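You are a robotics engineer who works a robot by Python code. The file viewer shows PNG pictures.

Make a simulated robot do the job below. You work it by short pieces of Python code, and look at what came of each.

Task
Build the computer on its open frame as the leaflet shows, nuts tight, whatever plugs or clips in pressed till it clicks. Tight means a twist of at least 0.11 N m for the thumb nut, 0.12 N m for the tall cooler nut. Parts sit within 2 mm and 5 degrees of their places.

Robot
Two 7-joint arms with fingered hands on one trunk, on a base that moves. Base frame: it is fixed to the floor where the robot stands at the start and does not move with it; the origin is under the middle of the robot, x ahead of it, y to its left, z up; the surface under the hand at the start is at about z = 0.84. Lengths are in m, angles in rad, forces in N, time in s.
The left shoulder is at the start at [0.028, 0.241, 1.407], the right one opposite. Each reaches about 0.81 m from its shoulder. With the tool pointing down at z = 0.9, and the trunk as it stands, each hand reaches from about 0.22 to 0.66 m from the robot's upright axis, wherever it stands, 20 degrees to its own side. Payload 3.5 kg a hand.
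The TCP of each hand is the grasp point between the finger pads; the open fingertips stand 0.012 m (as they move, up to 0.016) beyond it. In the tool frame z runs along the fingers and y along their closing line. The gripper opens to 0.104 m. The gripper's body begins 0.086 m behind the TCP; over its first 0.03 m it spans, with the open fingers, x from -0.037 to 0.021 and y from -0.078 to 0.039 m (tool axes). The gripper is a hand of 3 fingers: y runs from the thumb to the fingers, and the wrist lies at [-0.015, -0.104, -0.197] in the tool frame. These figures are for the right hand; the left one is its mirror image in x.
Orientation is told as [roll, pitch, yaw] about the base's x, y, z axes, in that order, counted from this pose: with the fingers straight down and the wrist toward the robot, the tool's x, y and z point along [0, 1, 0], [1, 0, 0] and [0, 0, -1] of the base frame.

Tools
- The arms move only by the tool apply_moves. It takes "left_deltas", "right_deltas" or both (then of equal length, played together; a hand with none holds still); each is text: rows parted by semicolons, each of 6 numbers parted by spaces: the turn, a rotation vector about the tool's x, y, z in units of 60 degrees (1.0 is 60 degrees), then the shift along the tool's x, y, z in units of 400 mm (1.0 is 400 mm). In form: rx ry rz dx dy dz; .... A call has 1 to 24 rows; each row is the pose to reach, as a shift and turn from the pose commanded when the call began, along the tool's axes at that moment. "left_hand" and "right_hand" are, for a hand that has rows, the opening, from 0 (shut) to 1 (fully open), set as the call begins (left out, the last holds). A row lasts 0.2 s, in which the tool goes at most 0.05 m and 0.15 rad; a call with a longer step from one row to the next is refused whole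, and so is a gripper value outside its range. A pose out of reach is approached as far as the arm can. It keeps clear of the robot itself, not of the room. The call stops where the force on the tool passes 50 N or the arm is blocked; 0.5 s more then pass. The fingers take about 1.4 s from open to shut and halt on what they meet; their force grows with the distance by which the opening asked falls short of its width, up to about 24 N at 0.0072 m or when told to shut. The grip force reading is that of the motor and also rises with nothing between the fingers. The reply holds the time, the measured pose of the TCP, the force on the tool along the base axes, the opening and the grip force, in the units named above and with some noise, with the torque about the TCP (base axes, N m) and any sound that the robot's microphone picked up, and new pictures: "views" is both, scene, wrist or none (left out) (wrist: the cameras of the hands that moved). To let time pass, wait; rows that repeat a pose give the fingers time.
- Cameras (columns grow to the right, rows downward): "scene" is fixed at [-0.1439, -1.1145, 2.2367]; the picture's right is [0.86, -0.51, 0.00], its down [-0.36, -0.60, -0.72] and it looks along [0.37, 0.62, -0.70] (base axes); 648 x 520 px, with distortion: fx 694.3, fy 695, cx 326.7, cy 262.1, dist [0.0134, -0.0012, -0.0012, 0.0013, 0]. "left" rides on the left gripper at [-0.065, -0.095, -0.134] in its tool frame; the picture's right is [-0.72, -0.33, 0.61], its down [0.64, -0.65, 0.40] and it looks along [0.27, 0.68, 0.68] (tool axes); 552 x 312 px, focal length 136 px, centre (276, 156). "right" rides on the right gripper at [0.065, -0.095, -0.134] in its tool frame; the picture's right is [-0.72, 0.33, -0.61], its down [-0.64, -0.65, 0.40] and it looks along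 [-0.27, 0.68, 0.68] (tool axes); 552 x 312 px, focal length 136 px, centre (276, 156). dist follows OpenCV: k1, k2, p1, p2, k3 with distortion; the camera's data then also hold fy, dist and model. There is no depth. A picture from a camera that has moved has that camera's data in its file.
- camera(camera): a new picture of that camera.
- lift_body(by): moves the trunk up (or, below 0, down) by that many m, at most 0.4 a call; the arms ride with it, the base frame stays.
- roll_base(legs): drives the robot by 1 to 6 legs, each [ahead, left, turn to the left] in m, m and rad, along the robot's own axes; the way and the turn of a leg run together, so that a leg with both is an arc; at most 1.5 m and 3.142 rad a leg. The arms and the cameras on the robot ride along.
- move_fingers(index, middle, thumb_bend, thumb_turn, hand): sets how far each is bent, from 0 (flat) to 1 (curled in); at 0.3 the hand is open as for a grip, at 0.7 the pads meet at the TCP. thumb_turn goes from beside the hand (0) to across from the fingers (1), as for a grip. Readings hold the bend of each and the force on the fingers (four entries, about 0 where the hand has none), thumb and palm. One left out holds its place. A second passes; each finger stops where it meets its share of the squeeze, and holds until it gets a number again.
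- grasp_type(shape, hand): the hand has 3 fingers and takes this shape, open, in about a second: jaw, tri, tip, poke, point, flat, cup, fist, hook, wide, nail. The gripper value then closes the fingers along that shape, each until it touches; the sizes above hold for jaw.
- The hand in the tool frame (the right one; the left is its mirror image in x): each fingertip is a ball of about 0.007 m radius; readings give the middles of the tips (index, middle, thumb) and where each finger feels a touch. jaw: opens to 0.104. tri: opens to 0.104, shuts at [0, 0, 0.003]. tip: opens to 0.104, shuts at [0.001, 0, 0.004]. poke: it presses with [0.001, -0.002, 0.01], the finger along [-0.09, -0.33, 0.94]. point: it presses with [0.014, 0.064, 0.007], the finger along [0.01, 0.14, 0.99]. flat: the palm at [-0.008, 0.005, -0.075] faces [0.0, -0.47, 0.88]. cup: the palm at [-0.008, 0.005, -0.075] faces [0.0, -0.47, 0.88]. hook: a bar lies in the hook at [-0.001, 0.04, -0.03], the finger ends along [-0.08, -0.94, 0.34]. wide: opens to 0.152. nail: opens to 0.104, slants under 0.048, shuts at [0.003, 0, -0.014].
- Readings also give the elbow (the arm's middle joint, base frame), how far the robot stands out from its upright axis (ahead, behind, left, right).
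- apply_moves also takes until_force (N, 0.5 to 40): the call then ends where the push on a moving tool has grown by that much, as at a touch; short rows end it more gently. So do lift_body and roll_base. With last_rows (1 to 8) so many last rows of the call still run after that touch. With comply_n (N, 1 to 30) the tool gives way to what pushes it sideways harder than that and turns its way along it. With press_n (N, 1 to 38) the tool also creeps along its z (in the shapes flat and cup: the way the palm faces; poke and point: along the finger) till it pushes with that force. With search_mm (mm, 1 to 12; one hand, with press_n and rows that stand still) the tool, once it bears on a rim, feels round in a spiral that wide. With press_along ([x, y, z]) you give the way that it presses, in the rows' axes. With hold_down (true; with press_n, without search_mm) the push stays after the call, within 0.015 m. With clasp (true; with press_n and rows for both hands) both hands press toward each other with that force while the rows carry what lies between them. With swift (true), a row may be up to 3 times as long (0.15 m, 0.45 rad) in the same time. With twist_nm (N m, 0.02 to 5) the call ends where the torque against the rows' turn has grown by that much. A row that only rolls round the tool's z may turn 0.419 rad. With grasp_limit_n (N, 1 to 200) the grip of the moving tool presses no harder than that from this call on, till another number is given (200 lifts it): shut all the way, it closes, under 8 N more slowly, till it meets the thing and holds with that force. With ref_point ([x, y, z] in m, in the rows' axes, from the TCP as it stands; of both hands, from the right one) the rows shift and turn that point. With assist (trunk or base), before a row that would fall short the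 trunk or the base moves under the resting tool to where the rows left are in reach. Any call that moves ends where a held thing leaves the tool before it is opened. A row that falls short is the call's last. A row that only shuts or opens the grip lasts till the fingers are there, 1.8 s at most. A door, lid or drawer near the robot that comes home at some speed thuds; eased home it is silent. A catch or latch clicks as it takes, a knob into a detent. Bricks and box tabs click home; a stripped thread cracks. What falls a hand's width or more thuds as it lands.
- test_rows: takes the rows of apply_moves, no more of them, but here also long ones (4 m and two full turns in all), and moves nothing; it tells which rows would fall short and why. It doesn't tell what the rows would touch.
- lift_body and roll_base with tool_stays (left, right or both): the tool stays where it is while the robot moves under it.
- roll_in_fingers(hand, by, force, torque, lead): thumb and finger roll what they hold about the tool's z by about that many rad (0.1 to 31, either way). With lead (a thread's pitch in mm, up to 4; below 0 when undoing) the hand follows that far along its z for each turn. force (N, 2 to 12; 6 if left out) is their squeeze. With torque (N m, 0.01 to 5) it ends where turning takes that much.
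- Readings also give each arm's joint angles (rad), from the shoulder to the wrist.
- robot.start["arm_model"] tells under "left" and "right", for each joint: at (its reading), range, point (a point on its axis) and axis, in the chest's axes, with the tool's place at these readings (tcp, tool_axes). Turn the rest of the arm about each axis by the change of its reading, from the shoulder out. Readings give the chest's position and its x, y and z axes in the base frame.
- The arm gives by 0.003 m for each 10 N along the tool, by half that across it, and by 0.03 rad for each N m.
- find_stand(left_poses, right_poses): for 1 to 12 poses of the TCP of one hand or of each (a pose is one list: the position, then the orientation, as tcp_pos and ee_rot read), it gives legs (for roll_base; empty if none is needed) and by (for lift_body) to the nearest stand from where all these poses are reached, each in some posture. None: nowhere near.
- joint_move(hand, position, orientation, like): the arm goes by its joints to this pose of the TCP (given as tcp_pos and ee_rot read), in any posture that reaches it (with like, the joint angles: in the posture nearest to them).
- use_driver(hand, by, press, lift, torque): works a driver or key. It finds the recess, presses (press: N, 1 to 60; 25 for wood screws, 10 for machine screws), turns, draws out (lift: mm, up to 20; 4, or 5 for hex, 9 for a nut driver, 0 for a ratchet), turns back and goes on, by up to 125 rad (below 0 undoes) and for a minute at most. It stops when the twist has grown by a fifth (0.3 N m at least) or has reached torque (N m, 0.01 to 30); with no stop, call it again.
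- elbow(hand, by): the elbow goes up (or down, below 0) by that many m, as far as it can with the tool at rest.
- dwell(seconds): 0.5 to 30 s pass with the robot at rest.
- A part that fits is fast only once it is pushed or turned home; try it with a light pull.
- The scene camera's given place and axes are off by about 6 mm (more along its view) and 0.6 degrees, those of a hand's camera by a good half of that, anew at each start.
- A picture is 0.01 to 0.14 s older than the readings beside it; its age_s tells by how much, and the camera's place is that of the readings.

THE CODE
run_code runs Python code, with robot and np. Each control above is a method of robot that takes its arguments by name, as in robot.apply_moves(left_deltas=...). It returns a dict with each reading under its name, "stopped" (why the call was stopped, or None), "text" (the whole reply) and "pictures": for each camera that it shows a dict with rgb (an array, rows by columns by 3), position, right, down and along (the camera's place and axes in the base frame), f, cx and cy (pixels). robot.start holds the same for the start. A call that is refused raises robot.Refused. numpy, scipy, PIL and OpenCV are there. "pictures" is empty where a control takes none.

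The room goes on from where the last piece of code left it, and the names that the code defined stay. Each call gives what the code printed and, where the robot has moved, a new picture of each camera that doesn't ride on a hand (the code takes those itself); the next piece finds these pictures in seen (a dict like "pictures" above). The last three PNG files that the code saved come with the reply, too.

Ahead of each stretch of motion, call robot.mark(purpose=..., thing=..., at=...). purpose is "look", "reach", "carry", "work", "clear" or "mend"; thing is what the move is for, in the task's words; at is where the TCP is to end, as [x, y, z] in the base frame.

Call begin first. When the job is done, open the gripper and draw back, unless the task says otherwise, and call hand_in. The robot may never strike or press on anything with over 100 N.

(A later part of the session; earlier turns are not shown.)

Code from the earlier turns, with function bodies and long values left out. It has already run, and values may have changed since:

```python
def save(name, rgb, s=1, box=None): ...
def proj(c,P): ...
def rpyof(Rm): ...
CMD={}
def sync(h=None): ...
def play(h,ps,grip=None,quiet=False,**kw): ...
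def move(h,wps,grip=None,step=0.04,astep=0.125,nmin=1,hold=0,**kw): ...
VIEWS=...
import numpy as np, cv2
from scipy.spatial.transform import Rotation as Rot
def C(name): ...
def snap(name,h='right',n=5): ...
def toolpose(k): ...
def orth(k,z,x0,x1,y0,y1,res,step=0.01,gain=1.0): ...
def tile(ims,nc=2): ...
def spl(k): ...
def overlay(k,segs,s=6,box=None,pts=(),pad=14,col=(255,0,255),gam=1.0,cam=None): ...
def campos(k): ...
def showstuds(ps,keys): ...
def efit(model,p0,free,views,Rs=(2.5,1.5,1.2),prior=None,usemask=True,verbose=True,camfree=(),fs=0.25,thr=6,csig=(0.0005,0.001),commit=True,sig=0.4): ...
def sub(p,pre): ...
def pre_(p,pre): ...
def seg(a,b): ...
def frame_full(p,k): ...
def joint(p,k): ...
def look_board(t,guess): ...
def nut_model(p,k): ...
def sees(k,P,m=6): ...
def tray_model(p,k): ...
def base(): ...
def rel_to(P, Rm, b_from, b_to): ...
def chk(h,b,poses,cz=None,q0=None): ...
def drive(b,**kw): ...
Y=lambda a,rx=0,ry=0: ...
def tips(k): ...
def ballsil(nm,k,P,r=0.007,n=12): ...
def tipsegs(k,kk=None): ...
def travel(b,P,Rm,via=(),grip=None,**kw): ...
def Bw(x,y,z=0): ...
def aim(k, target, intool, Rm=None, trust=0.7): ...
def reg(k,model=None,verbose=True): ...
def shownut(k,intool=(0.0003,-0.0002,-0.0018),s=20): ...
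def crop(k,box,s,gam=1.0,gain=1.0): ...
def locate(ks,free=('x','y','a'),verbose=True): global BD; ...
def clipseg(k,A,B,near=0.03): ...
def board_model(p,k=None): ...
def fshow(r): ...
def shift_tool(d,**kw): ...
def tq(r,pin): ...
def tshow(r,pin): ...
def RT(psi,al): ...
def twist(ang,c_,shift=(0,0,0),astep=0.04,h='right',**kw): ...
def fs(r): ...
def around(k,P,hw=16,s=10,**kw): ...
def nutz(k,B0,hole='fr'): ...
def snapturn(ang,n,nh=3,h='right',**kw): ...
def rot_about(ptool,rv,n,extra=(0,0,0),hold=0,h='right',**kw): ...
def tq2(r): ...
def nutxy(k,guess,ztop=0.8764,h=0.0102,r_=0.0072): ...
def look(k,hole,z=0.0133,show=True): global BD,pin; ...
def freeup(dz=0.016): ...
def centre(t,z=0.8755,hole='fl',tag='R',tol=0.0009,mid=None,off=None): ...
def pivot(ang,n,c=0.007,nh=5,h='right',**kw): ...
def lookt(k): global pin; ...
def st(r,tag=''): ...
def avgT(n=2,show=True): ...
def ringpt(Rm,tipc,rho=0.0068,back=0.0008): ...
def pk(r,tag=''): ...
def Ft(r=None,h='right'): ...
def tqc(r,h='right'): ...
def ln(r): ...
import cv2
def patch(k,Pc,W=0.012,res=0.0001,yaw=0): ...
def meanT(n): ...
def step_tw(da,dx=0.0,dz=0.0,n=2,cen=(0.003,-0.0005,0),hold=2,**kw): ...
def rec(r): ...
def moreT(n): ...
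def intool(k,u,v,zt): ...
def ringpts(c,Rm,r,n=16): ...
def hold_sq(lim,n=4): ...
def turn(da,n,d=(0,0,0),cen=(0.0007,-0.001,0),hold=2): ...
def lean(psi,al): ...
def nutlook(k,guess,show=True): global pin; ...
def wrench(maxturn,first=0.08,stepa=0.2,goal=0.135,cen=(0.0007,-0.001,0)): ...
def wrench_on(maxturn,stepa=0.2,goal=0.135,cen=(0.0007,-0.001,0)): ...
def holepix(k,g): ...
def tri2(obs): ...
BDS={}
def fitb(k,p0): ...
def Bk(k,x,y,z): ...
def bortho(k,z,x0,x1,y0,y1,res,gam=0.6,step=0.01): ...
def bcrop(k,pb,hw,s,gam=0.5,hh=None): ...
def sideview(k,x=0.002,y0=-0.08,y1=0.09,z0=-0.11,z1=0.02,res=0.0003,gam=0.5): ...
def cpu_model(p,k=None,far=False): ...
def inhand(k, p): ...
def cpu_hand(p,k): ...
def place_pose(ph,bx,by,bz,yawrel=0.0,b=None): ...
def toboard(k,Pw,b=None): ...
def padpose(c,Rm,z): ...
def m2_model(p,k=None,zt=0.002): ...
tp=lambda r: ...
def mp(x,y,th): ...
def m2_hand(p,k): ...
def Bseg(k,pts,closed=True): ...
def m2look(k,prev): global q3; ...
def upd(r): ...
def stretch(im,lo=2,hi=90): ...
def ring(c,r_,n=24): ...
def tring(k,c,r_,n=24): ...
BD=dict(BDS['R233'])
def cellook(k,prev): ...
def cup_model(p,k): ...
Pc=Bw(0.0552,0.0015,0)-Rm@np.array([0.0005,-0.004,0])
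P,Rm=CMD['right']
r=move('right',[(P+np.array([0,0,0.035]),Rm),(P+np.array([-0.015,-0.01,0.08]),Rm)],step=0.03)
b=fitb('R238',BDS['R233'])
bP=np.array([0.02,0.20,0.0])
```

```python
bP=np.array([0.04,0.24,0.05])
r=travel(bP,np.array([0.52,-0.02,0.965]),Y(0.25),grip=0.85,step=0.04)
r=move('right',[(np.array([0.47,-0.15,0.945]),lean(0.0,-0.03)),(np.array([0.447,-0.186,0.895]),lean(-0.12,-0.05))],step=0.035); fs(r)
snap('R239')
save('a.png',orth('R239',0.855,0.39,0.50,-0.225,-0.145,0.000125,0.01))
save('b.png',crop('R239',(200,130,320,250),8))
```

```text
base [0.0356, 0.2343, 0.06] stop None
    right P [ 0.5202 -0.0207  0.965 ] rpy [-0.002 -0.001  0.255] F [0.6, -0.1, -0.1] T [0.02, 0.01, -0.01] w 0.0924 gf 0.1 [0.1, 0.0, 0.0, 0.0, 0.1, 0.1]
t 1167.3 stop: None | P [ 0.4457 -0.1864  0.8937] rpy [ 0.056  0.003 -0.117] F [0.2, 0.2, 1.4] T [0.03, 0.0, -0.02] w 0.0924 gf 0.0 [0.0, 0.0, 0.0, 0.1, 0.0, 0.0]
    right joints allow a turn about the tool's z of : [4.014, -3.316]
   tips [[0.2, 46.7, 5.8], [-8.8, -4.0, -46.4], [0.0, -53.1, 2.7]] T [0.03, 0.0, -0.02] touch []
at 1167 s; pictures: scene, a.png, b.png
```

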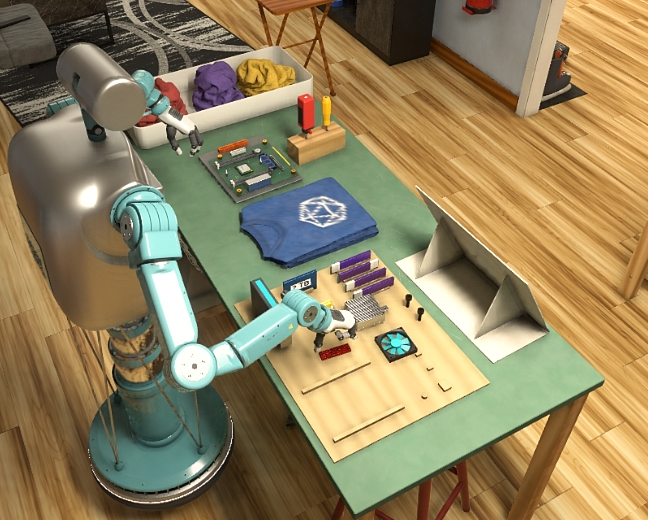

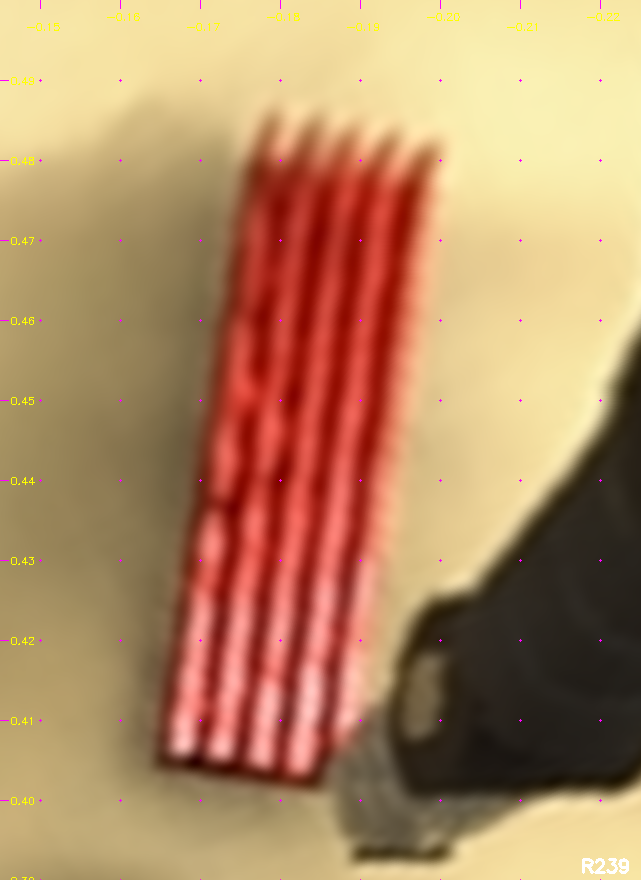

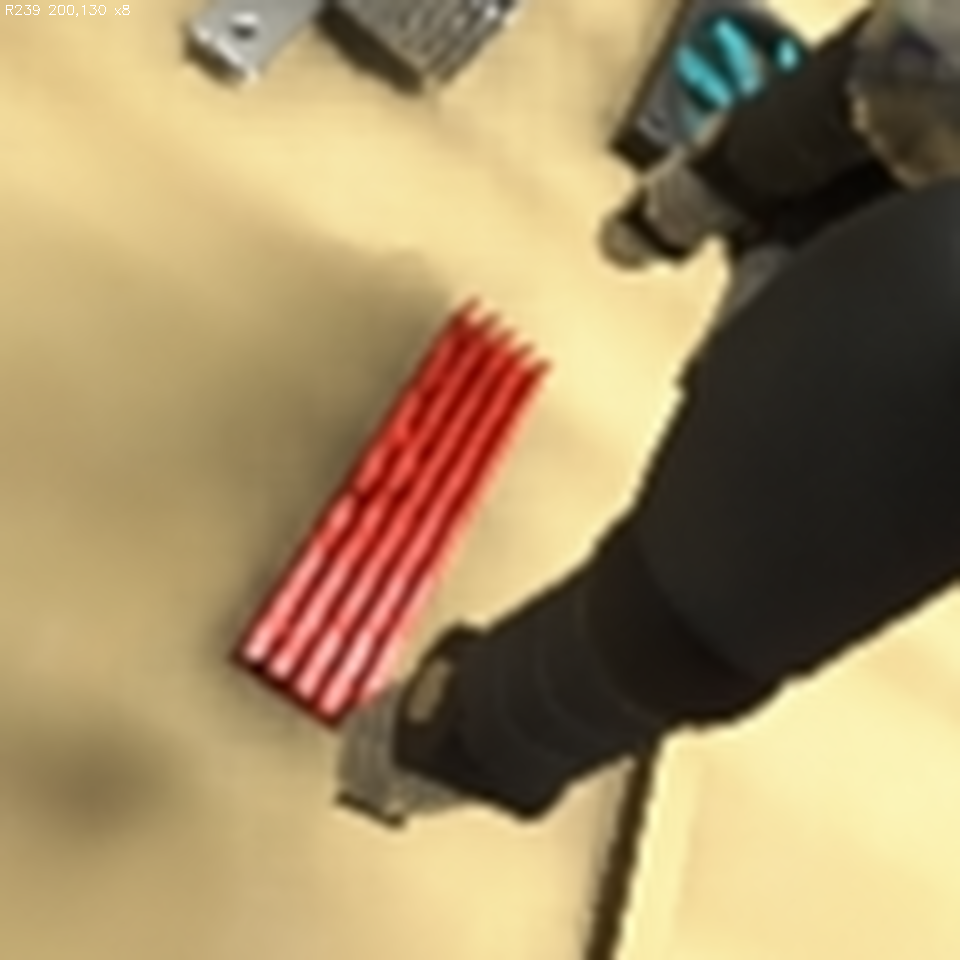

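```python
def box_edges(O,Rr,lo,hi,k,sil=True,shrink=0.1,skip=()):
    cp=Rr.T@(campos(k)-O); out={}
    for ax in range(3):
        a1,a2=[i for i in range(3) if i!=ax]
        for s1 in (0,1):
            for s2 in (0,1):
                v1=(cp[a1]>hi[a1]) if s1 else (cp[a1]<lo[a1]); v2=(cp[a2]>hi[a2]) if s2 else (cp[a2]<lo[a2])
                nm='%s%d%d'%('xyz'[ax],s1,s2)
                if (v1!=v2 or (not sil and v1)) and nm not in skip:
                    p=np.zeros(3); p[a1]=(lo,hi)[s1][a1]; p[a2]=(lo,hi)[s2][a2]; q=p.copy(); d=(hi[ax]-lo[ax])*shrink; p[ax]=lo[ax]+d; q[ax]=hi[ax]-d
                    out[nm]=(O+Rr@p,O+Rr@q)
    return out
def plate_w(p,k):
    Rr=Rot.from_euler('z',p['a']).as_matrix(); e=box_edges(np.array([p['x'],p['y'],p['z']]),Rr,(-p['L']/2,-p['W']/2,0),(p['L']/2,p['W']/2,p['H']),k,shrink=0.05)
    return e
pp_=dict(x=0.4447,y=-0.184,z=0.8462,a=-0.148,L=0.08,W=0.022,H=0.010)
def plate_w2(p,k): return {n:s for n,s in plate_w(p,k).items() if not(n[0]=='y' and n[2]=='1') and n[0]!='z'}
pp_=efit(plate_w2,pp_,['x','y','a','W','H'],['R239','R202'],Rs=(2,1.5,1.2),verbose=2)
save('a.png',tile([overlay(k,plate_w(pp_,k),s=9,pad=8) for k in ['R239','R202']]))
```

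```text
n 97 med px 0.066 x=0.4433(0.1) y=-0.1838(0.1) a=-0.1470(2.0) W=0.0198(0.1) H=0.0092(0.7)
[('R239', 'x10', 23, -0.01), ('R239', 'y00', 4, 0.76), ('R202', 'x00', 31, 0.01), ('R202', 'x11', 30, -0.0), ('R202', 'y00', 9, -0.02)]
at 1167 s; pictures: a.png
```

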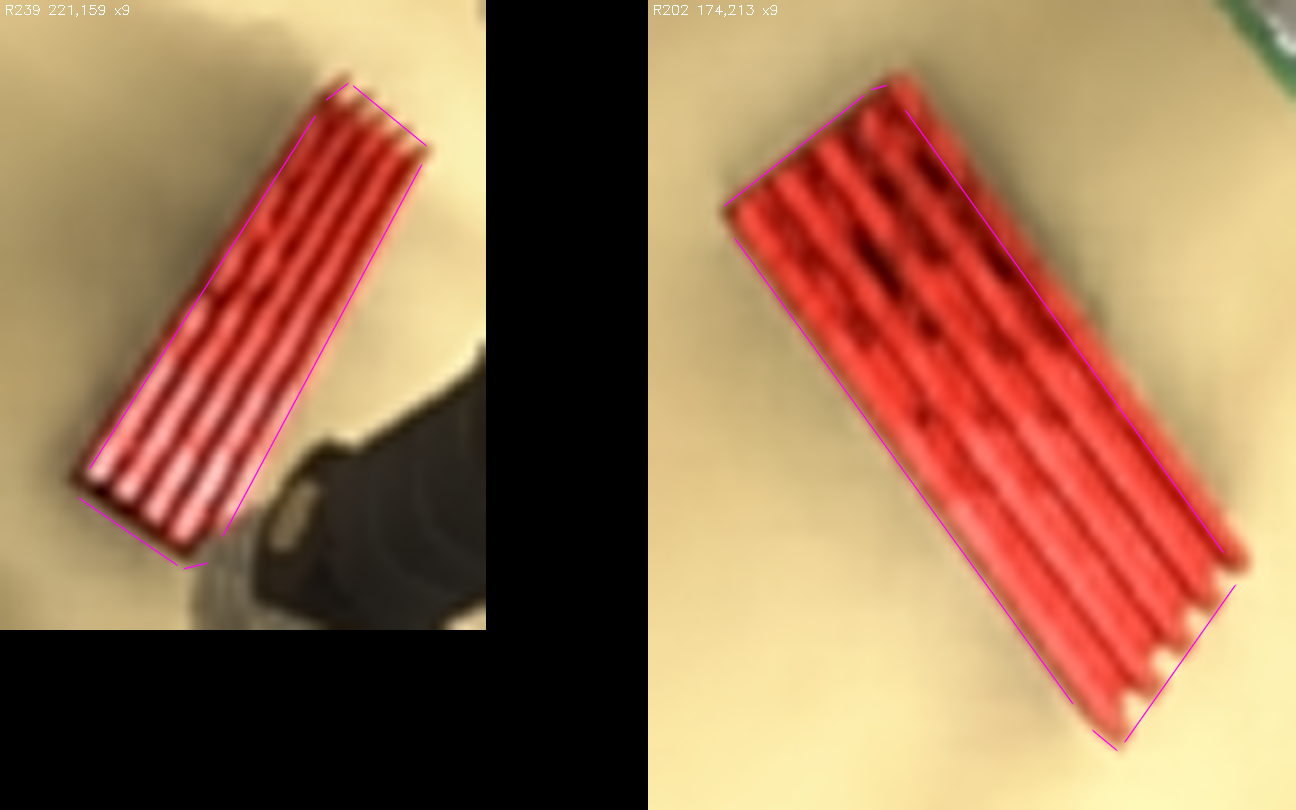

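```python
pl=dict(x=0.4442,y=-0.1828,z=0.8462,a=-0.147,L=0.08,W=0.022,H=0.0095)
Rm=Y(-0.147); P,_=CMD['right']; off=toolpose('R239')[0]-P; print(off)
Pt=np.array([pl['x'],pl['y'],0])-Rm@np.array([0,-0.001,0])-off*[1,1,0]*0.5; Pt[2]=0.870
r=move('right',[(Pt,Rm)],grip=0.92,step=0.009); fs(r)
snap('R240'); P,Rm_=toolpose('R240'); e=Rm_.T@(np.array([pl['x'],pl['y'],0.85])-P); print(e)
save('a.png',overlay('R240',plate_w(pl,'R240'),s=10,pad=14))
```

```text
[-0.0014 -0.0007 -0.0007]
t 1168.5 stop: None | P [ 0.4456 -0.1828  0.8702] rpy [ 0.003 -0.001 -0.151] F [-0.8, 0.0, -0.2] T [-0.02, -0.01, -0.04] w 0.0957 gf 0.1 [0.0, 0.0, 0.0, 0.1, 0.0, 0.0]
    right joints allow a turn about the tool's z of : [3.84, -3.316]
   tips [[0.4, 55.2, 4.1], [-8.8, -4.0, -46.4], [0.1, -55.2, 2.9]] T [-0.02, -0.01, -0.04] touch []
[-0.    -0.001  0.02 ]
at 1168 s; pictures: scene, a.png
```

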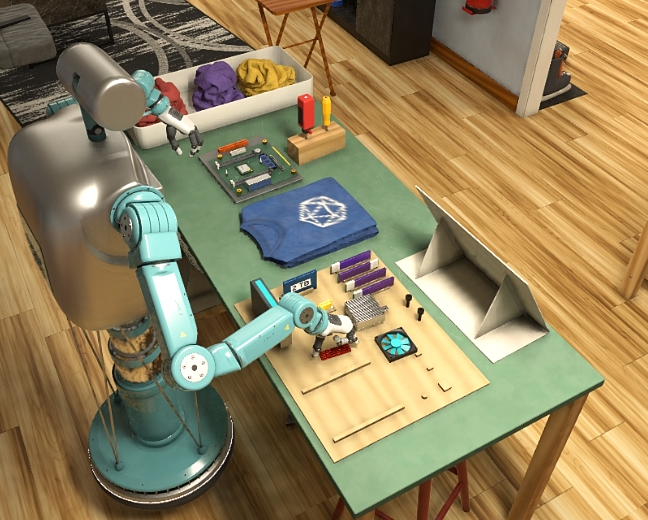

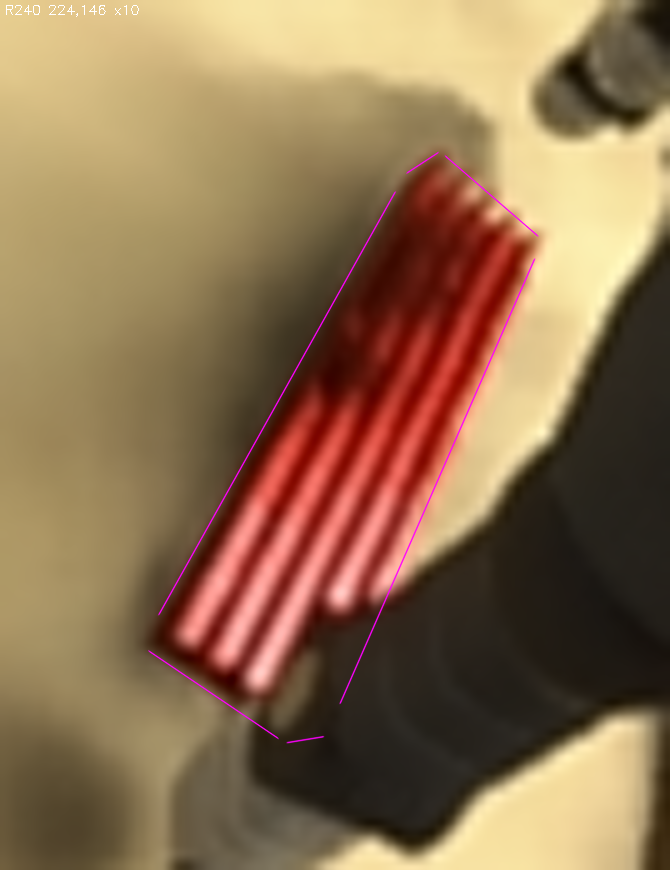

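```python
P,Rm=CMD['right']; P1=P.copy(); P1[2]=0.8583
r=move('right',[(P1,Rm)],step=0.004,until_force=4); fs(r)
r=play('right',[CMD['right']]*5,grip=0.6,grasp_limit_n=7); fs(r)
snap('R241')
robot.mark(purpose='carry',thing='M.2 cooling plate',at=[0.655,0.60,0.882])
r=move('right',[(P1+np.array([0,0,0.015]),Rm)],step=0.005); fs(r)
snap('R242')
save('a.png',tile([crop(k,(225,146,295,232),9) for k in ['R241','R242']]))
```

```text
t 1169.7 stop: None | P [ 0.4473 -0.1836  0.8569] rpy [ 0.003 -0.003 -0.151] F [0.0, 0.4, 0.6] T [-0.02, 0.0, 0.03] w 0.0957 gf 0.0 [0.1, 0.1, 0.0, 0.1, 0.1, 0.1]
    right joints allow a turn about the tool's z of : [3.84, -3.316]
   tips [[0.4, 55.2, 4.1], [-8.8, -4.0, -46.4], [0.1, -55.2, 2.9]] T [-0.02, 0.0, 0.03] touch []
t 1171.5 stop: None | P [ 0.4473 -0.1835  0.857 ] rpy [ 0.003 -0.003 -0.151] F [-1.2, -0.2, 0.9] T [-0.03, -0.04, 0.0] w 0.0747 gf 6.4 [6.9, 0.0, 0.0, 0.0, 6.2, 0.0]
    left_mean force : [0.04, -0.1, -0.15]
    right_mean force : [0.09, -0.01, 0.33]
    right_touch : [[-0.0006, 0.0398, 0.0044], None, [0.0001, -0.0404, 0.0032]]
    right joints allow a turn about the tool's z of : [3.84, -3.316]
   tips [[-0.5, 44.3, 4.6], [-8.9, -3.0, -58.2], [0.2, -47.8, 2.7]] T [-0.03, -0.04, 0.0] touch [[-0.6, 39.8, 4.4], None, [0.1, -40.4, 3.2]]
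t 1172.5 stop: None | P [ 0.4454 -0.1831  0.8719] rpy [ 0.003 -0.001 -0.151] F [0.5, 0.8, -0.3] T [0.0, 0.01, -0.01] w 0.076 gf 6.8 [6.1, 0.0, 0.0, 0.0, 6.0, 0.0]
    right_touch : [[-0.0004, 0.0391, 0.0041], None, [0.0005, -0.0414, 0.0022]]
    right joints allow a turn about the tool's z of : [3.84, -3.316]
   tips [[-0.5, 44.3, 4.6], [-9.2, -2.3, -58.1], [0.3, -46.3, 2.0]] T [0.0, 0.01, -0.01] touch [[-0.4, 39.1, 4.1], None, [0.5, -41.4, 2.2]]
at 1172 s; pictures: scene, a.png
```

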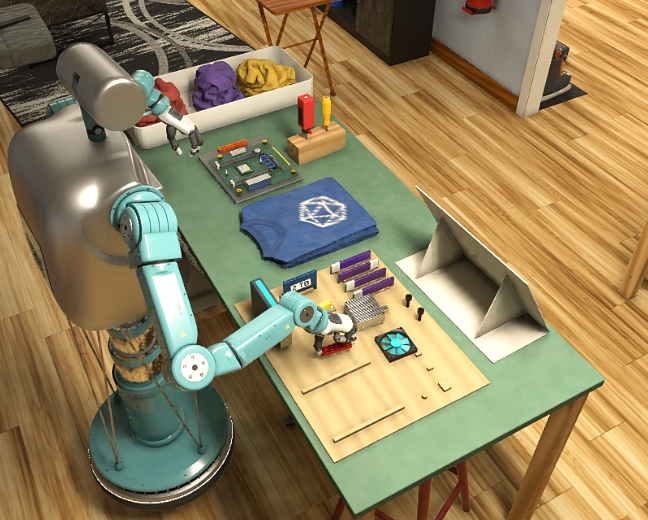

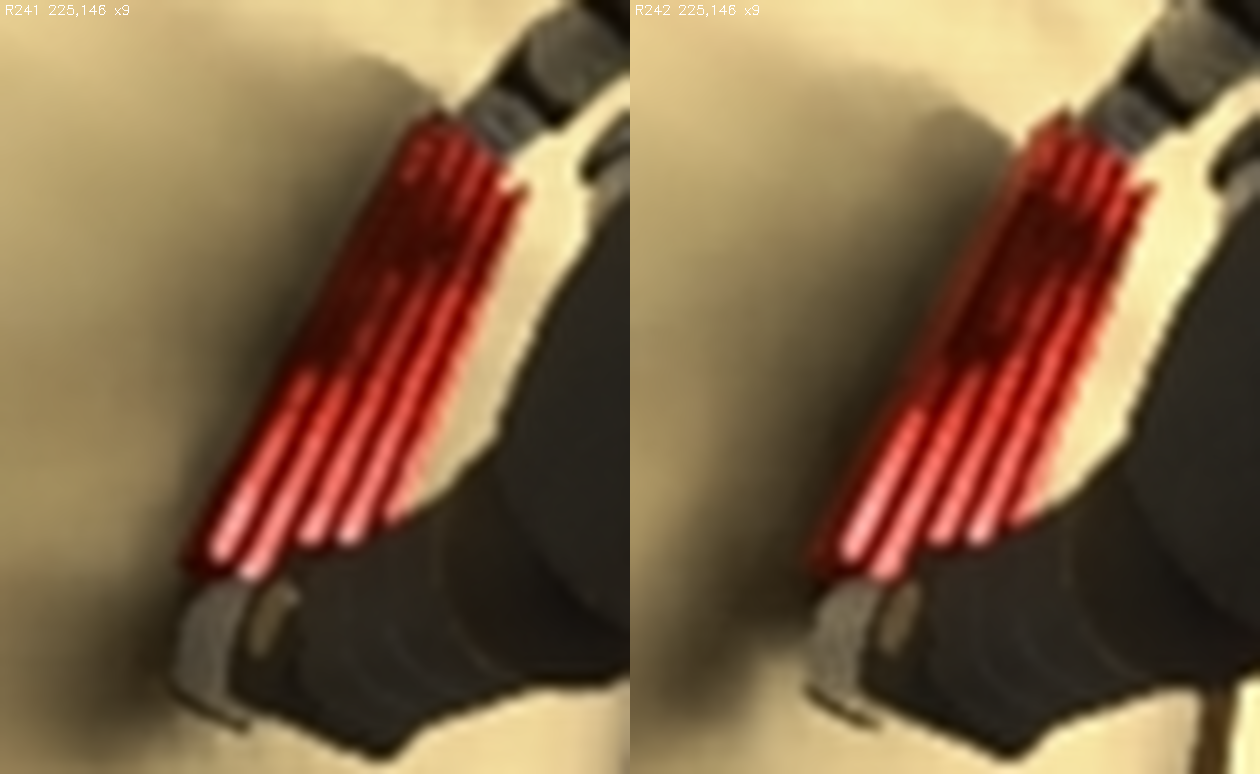

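```python
bM=np.array([0.06,0.58,0.35]); seat=Bw(0.0552,-0.0007,0.0055)
Pm,Rmm=rel_to(np.array([seat[0]-0.005,seat[1],0.935]),Y(1.59),base(),bM); print(Pm,rpyof(Rmm))
wps=[(np.array([0.46,-0.18,0.915]),Y(-0.05)),(np.array([0.51,-0.12,0.95]),Y(0.35)),(np.array([0.585,0.0,0.95]),Y(0.95)),(Pm,Rmm)]
r=move('right',wps,step=0.03,astep=0.1); fs(r)
if not r['stopped']:
    r=drive(bM); fs(r)
snap('R243'); b=fitb('R243',{}); print({n:round(float(b[n]),4) for n in 'xyza'})
def plate_hand(p,k):
    O,Rr=inhand(k,p); return box_edges(O,Rr,(-0.011,-0.04,0),(0.011,0.04,p['H']),k,shrink=0.04)
ppl=dict(x=0.0,y=-0.001,z=0.0108,a=0.0,tx=0.0,ty=0.0,H=0.0095)
save('a.png',overlay('R243',board_model(b,'R243'),s=4,gam=0.7))
save('b.png',tile([overlay(k,plate_hand(ppl,k),s=10,box=(232,150,292,222),gam=0.7) for k in ['R241','R243']]))
```

```text
[0.6081 0.0859 0.935 ] [0.    0.    1.293]
t 1175.9 stop: None | P [0.6077 0.0844 0.9357] rpy [-0.004  0.001  1.296] F [-0.9, -0.2, -0.5] T [0.01, -0.04, 0.01] w 0.0764 gf 6.6 [6.1, 0.0, 0.1, 0.0, 6.2, 0.0]
    right_touch : [[0.0004, 0.0386, 0.0034], None, [0.0006, -0.0413, 0.0024]]
    right joints allow a turn about the tool's z of : [3.142, -0.524]
   tips [[-0.5, 44.3, 4.6], [-9.2, -2.3, -58.1], [0.3, -46.3, 2.0]] T [0.01, -0.04, 0.01] touch [[0.4, 38.6, 3.4], None, [0.6, -41.3, 2.4]]
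base [0.0629, 0.579, 0.347] stop None
    right P [0.6488 0.599  0.9352] rpy [ 0.004 -0.003  1.591] F [0.0, 0.6, -0.2] T [-0.01, 0.02, 0.03] w 0.0764 gf 6.5 [6.2, 0.0, 0.0, 0.0, 6.1, 0.0]
   tips [[-0.5, 44.3, 4.6], [-9.2, -2.3, -58.1], [0.3, -46.3, 2.0]] T [-0.01, 0.02, 0.03] touch [[-0.2, 38.8, 4.3], None, [-0.3, -41.8, 2.1]]
{'x': 0.5989, 'y': 0.5998, 'z': 0.8632, 'a': 0.0209}
at 1178 s; pictures: scene, a.png, b.png
```

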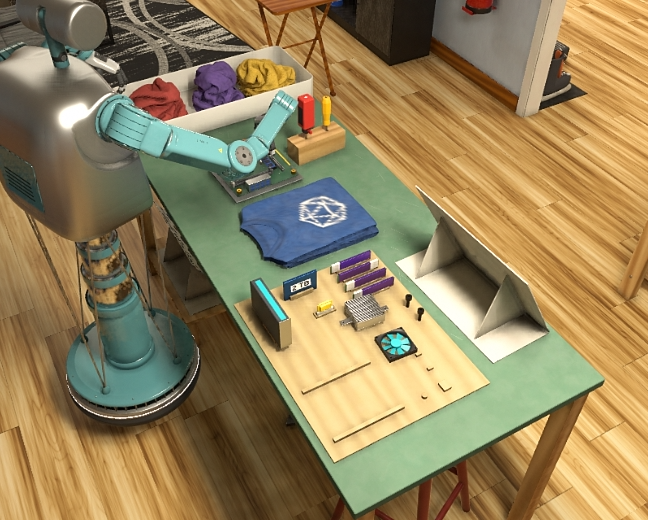

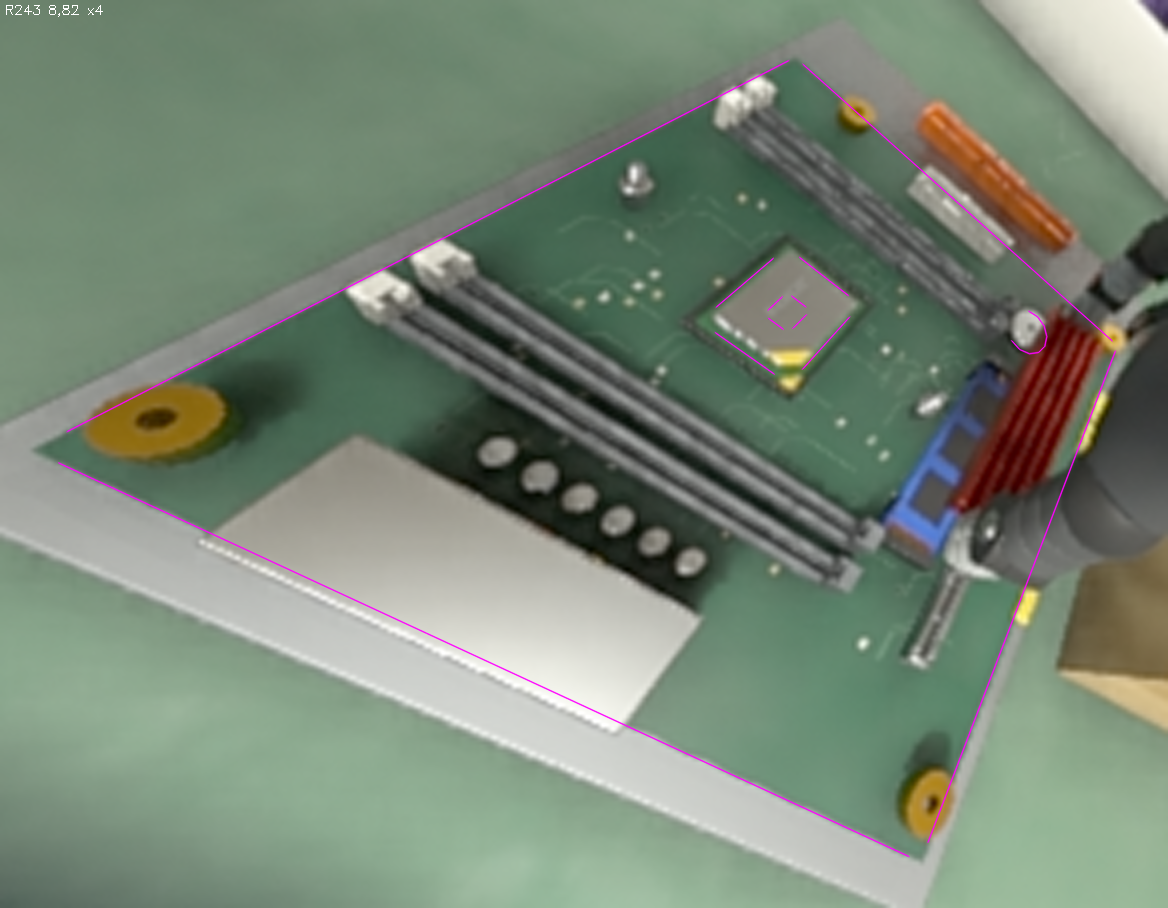

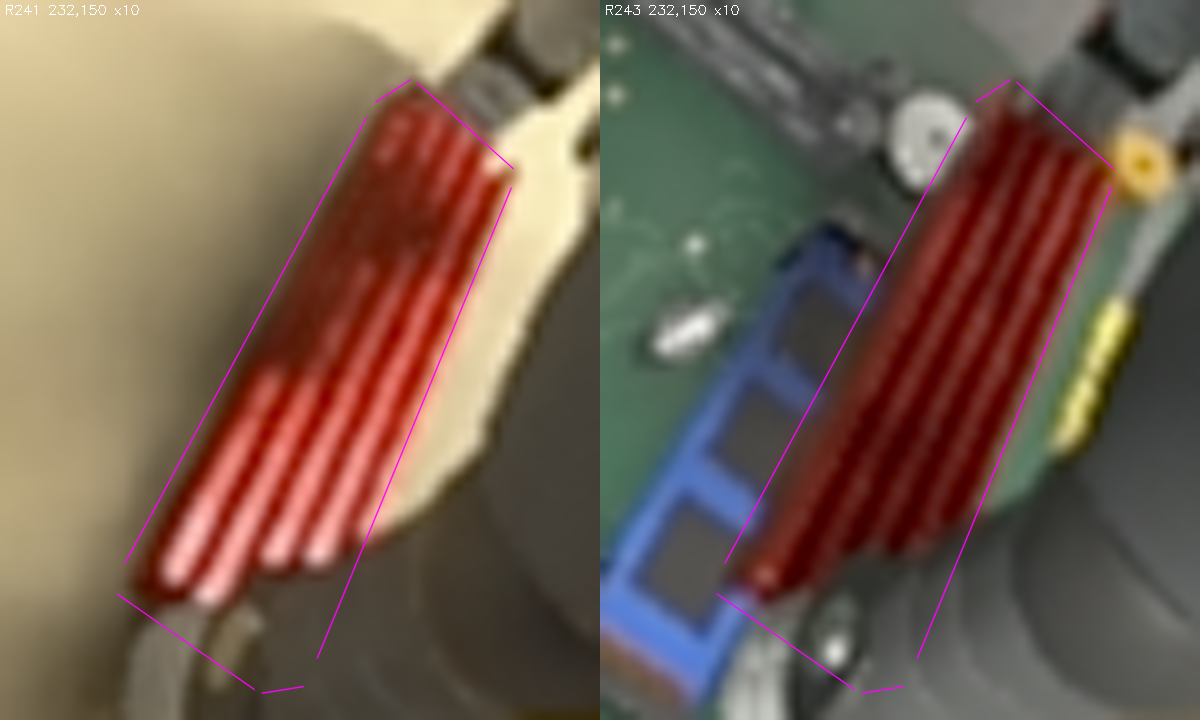

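```python
BD.update({k:BDS['R243'][k] for k in 'xya'})
ppl.update(x=-0.0005,y=-0.0013)
Rt=Y(BD['a']+np.pi/2); Pt=Bw(0.0552,-0.0007,0.014)-Rt@np.array([ppl['x'],ppl['y'],ppl['z']])
r=move('right',[(Pt+[0,0,0.015],Rt),(Pt,Rt)],step=0.012); fs(r)
def pllook(k,prev):
    snap(k); b=fitb(k,BDS[prev]); print({n:round(float(b[n]),4) for n in 'xyza'})
    O,Rr=inhand(k,ppl); e=toboard(k,O); print('plate in board',e,'yaw',np.arctan2(Rr[1,1],Rr[0,1])-b['a']-np.pi/2)
    sg=Bseg(k,[(0.0442,-0.0407,0.004),(0.0662,-0.0407,0.004),(0.0662,0.0393,0.004),(0.0442,0.0393,0.004)])
    save('a.png',tile([overlay(k,{**sg},s=11,box=(228,152,290,232),gam=0.6),crop(k,(228,152,290,232),11,0.6)])); return e
e=pllook('R244','R243')
```

```text
t 1180.2 stop: None | P [0.6552 0.5995 0.8876] rpy [-0.003  0.001  1.59 ] F [-0.3, -0.3, 0.3] T [-0.01, 0.02, -0.03] w 0.0765 gf 7.2 [5.8, 0.0, 0.1, 0.1, 6.0, 0.1]
    right_touch : [[0.0013, 0.0391, 0.0041], None, [0.0014, -0.0416, 0.0034]]
    right joints allow a turn about the tool's z of : [2.967, -0.349]
   tips [[0.2, 44.2, 3.9], [-9.2, -2.3, -58.1], [2.0, -46.3, 3.4]] T [-0.01, 0.02, -0.03] touch [[1.3, 39.1, 4.1], None, [1.4, -41.6, 3.4]]
{'x': 0.5997, 'y': 0.6003, 'z': 0.8632, 'a': 0.0201}
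plate in board [ 0.0568 -0.0032  0.0142] yaw -0.0011492313370813356
at 1180 s; pictures: scene, a.png
```

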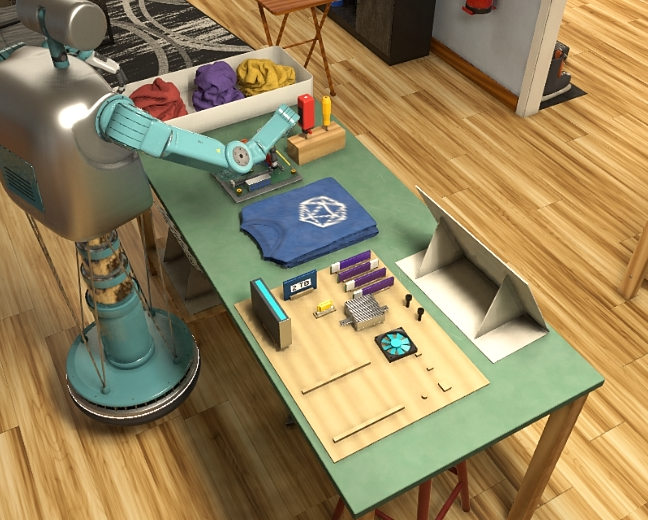

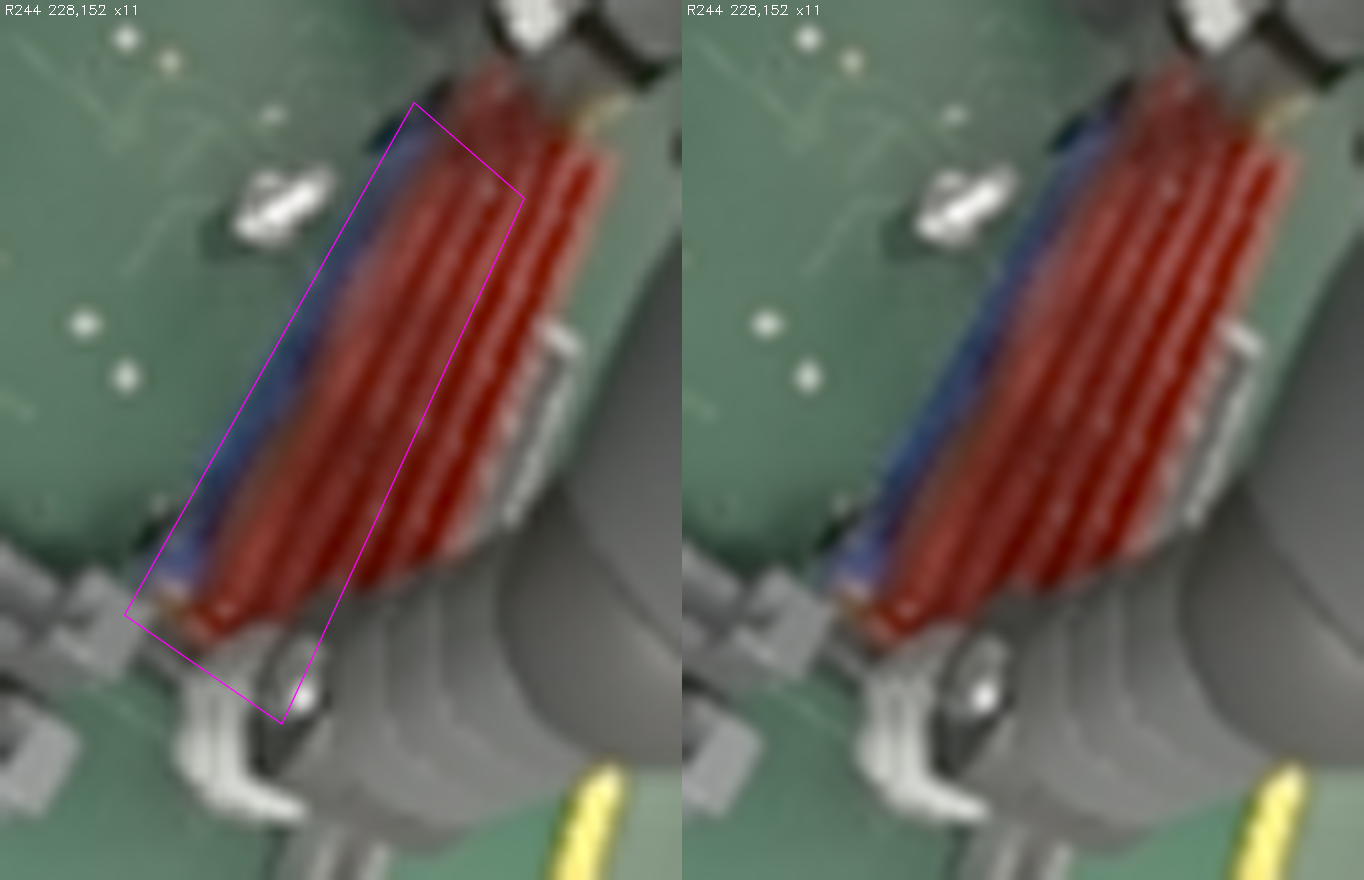

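```python
def redness(k):
    im=np.asarray(VIEWS[k][1]['rgb'],np.float32); return im[...,0]-0.5*(im[...,1]+im[...,2])
def prof(k,P0,P1,n=np.array([0,0,0.]),img=None,rng=np.arange(-4,4.01,0.5)):
    a,b=proj(C(k),np.array([P0,P1])); d=(b-a)/np.linalg.norm(b-a); nn=np.array([-d[1],d[0]]); t=np.linspace(0,1,30)[:,None]
    return np.array([cv2.remap(img,*( (a+(b-a)*t+nn*s).astype(np.float32).T.reshape(2,1,-1)),cv2.INTER_LINEAR).mean() for s in rng])
for k in ['R241','R243','R244']:
    O,Rr=inhand(k,ppl); W=lambda *v:O+Rr@np.array(v)
    print(k,'L',prof(k,W(-0.011,-0.03,0),W(-0.011,0.02,0),img=redness(k)).round(0)); print(k,'R',prof(k,W(0.011,-0.01,0.0095),W(0.011,0.035,0.0095),img=redness(k)).round(0))
```

```text
R241 L [25. 24. 22. 21. 21. 21. 22. 25. 29. 34. 41. 49. 58. 68. 77. 83. 86.]
R241 R [122. 124. 122. 119. 117. 116. 113. 107.  96.  84.  72.  63.  56.  53.  51.  51.  50.]
R243 L [-9. -9. -8. -8. -7. -5. -1.  3.  9. 16. 24. 32. 41. 49. 55. 59. 59.]
R243 R [68. 68. 66. 63. 61. 59. 53. 43. 30. 17.  5. -3. -6. -5.  1. 10. 19.]
R244 L [-16. -17. -17. -16. -12.  -6.   1.   9.  18.  26.  33.  41.  48.  54.  58.  59.  58.]
R244 R [71. 69. 68. 66. 64. 61. 53. 43. 30. 18.  9.  2. -2. -4. -6. -7. -8.]
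at 1180 s; pictures: none, as the robot has not moved
```

```python
ppl['x']=-0.001
P,Rm=CMD['right']
P1=P+np.array([-0.0019,0.0021,-0.004]); P2=P1+np.array([0,0,-0.010])
r=move('right',[(P1,Rm),(P2,Rm)],step=0.0015,until_force=3); fs(r)
e=pllook('R245','R244')
```

```text
t 1182.2 stop: stopped in row 8 (right hand): the force on the tool changed by as much as was asked; the commanded pose now lies on the row's line, as far along as the tool got | P [0.6537 0.6015 0.8828] rpy [-0.003  0.     1.59 ] F [-0.5, -0.4, 1.3] T [0.04, -0.01, 0.0] w 0.0767 gf 7.0 [6.3, 0.0, 0.1, 0.1, 5.9, 0.1]
    right_touch : [[0.0009, 0.0384, 0.0052], None, [0.0012, -0.041, 0.003]]
    right joints allow a turn about the tool's z of : [2.967, -0.349]
    stopped in row 8 (right hand) : the force on the tool changed by as much as was asked; the commanded pose now lies on the row's line, as far along as the tool got
   tips [[0.2, 44.2, 3.9], [-9.2, -2.3, -58.1], [2.0, -46.3, 3.4]] T [0.04, -0.01, 0.0] touch [[0.9, 38.4, 5.2], None, [1.2, -41.0, 3.0]]
{'x': 0.5992, 'y': 0.5996, 'z': 0.8632, 'a': 0.0202}
plate in board [ 0.0554 -0.001   0.0093] yaw -0.0008831537459621508
at 1182 s; pictures: scene, a.png
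```

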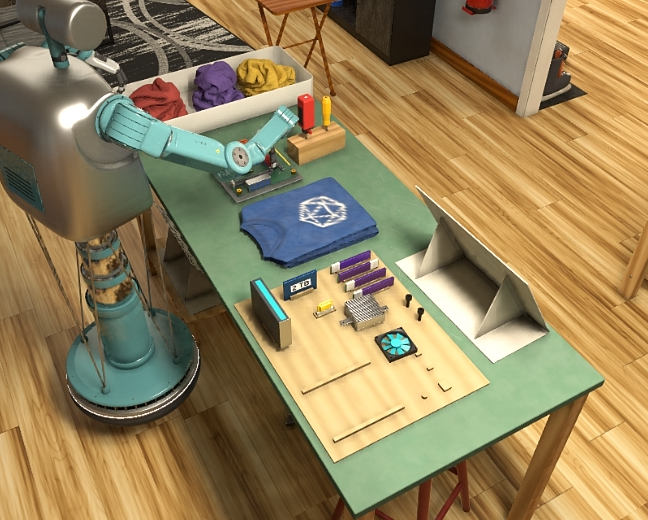

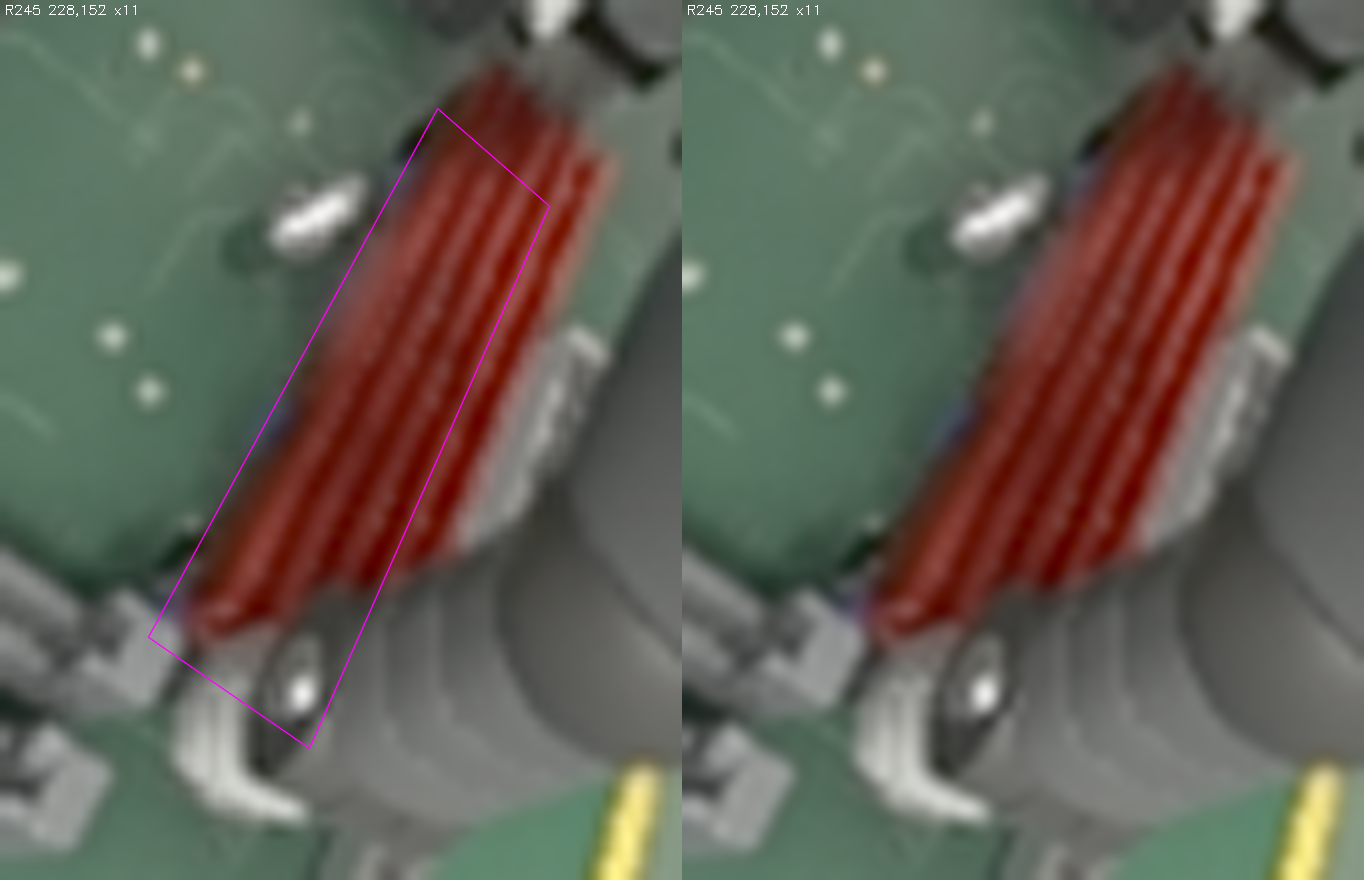

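```python
robot.mark(purpose='work',thing='M.2 cooling plate',at=[0.6537,0.6015,0.880])
r=play('right',[CMD['right']]*5,press_n=5); fs(r)
e=pllook('R246','R245')
```

```text
t 1183.4 stop: None | P [0.6534 0.6014 0.8823] rpy [-0.003  0.     1.588] F [-0.6, -0.5, 5.1] T [0.03, 0.02, -0.05] w 0.0779 gf 7.4 [6.8, 0.0, 0.0, 0.0, 6.3, 0.0]
    left_mean force : [-0.04, -0.05, 0.15]
    right_mean force : [0.16, 0.31, 3.55]
    right_touch : [[0.0003, 0.04, 0.0055], None, [-0.0005, -0.0407, 0.0023]]
    right joints allow a turn about the tool's z of : [2.967, -0.349]
   tips [[0.2, 44.2, 3.9], [-9.2, -2.3, -58.1], [0.5, -46.5, 3.3]] T [0.03, 0.02, -0.05] touch [[0.3, 40.0, 5.5], None, [-0.5, -40.7, 2.3]]
{'x': 0.5994, 'y': 0.6002, 'z': 0.8632, 'a': 0.0191}
plate in board [ 0.0545 -0.0013  0.0077] yaw -0.0009837126757736847
at 1183 s; pictures: scene, a.png
```

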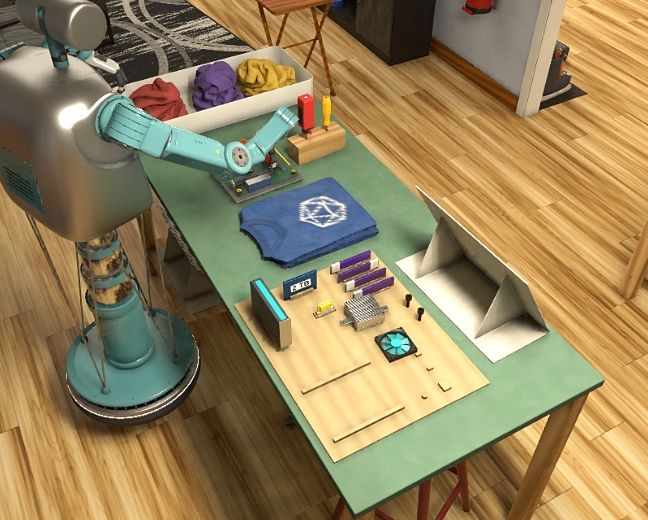

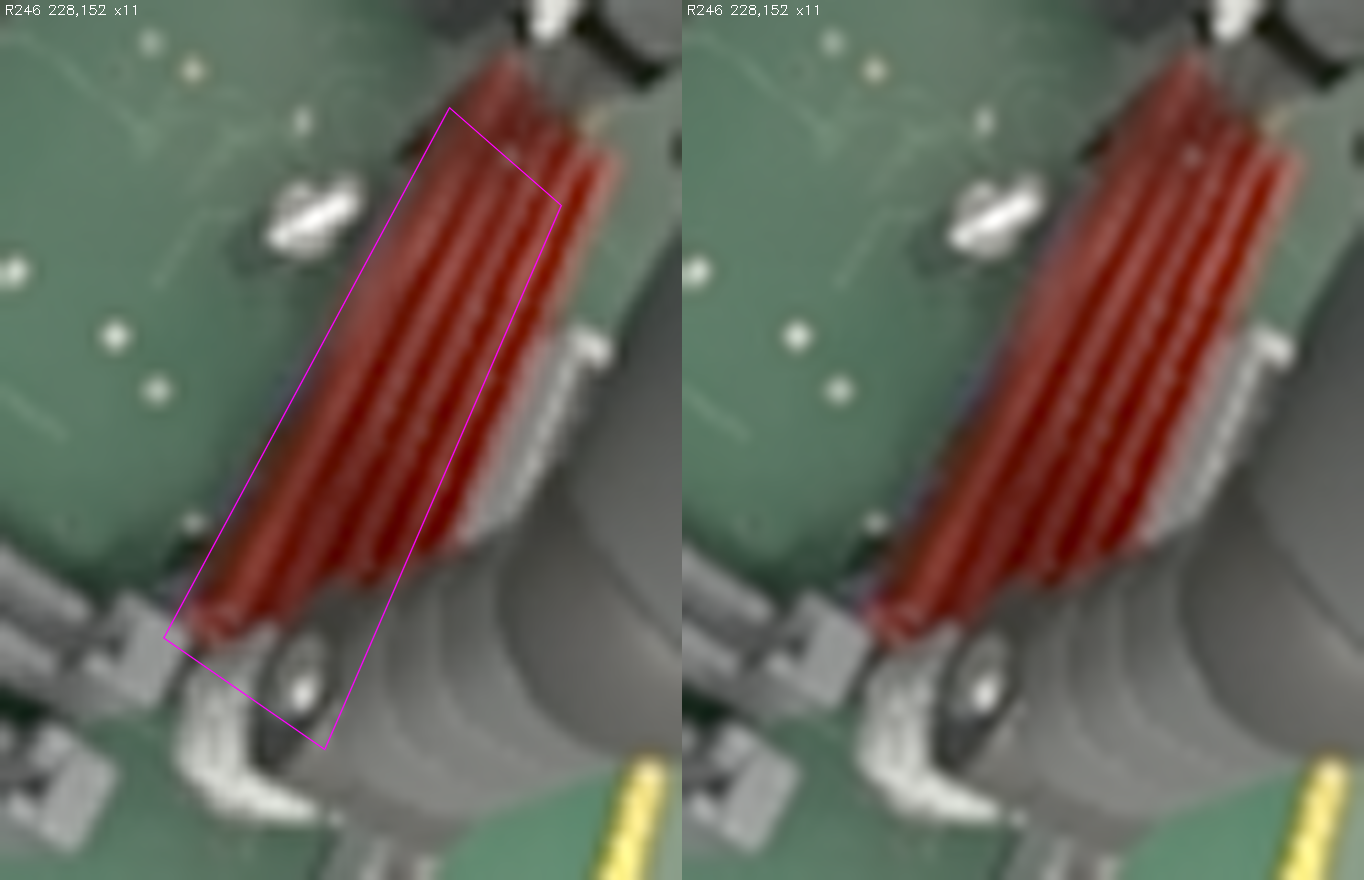

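```python
P,Rm=CMD['right']
r=play('right',[(P+np.array([0,0,0.003]),Rm)],quiet=True)
r=play('right',[(P+np.array([0,0,0.003]),Rm)]*2,grip=0.88); fs(r)
r=move('right',[(P+np.array([0,0,0.020]),Rm)],step=0.008); fs(r); sync('right')
snap('R247'); b=fitb('R247',BDS['R245'])
def plate_b(p,k):
    b=BDS[k]; O=np.array([b['x'],b['y'],b['z']])+Rot.from_euler('z',b['a']).as_matrix()@np.array([p['x'],p['y'],p['z']])
    return box_edges(O,Rot.from_euler('z',b['a']+p['a']).as_matrix(),(-0.011,-0.04,0),(0.011,0.04,p['H']),k,shrink=0.02)
pb=dict(x=0.0552,y=-0.0007,z=0.0055,a=0,H=0.009)
save('a.png',tile([overlay('R247',plate_b(pb,'R247'),s=11,box=(222,155,288,238),gam=0.6),crop('R247',(222,155,288,238),11,0.6)]))
```

```text
t 1185.4 stop: None | P [0.6535 0.5986 0.8826] rpy [-0.003  0.001  1.59 ] F [-0.2, -0.6, -0.3] T [0.0, 0.04, -0.03] w 0.0915 gf 0.1 [0.1, 0.0, 0.0, 0.1, 0.1, 0.0]
    left_mean force : [-0.05, 0.07, 0.29]
    right_mean force : [-0.14, 0.63, 0.56]
    right joints allow a turn about the tool's z of : [2.967, -0.349]
   tips [[0.2, 52.9, 3.6], [-8.9, -3.9, -48.3], [0.0, -54.1, 3.3]] T [0.0, 0.04, -0.03] touch []
t 1186.5 stop: None | P [0.6529 0.5985 0.899 ] rpy [-0.003  0.001  1.59 ] F [-0.4, -0.2, 0.6] T [0.01, 0.01, -0.01] w 0.0921 gf 0.1 [0.1, 0.1, 0.0, 0.1, 0.0, 0.0]
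    right joints allow a turn about the tool's z of : [2.967, -0.349]
   tips [[0.2, 52.9, 3.6], [-8.8, -4.1, -46.9], [0.0, -54.1, 3.3]] T [0.01, 0.01, -0.01] touch []
at 1186 s; pictures: scene, a.png
```

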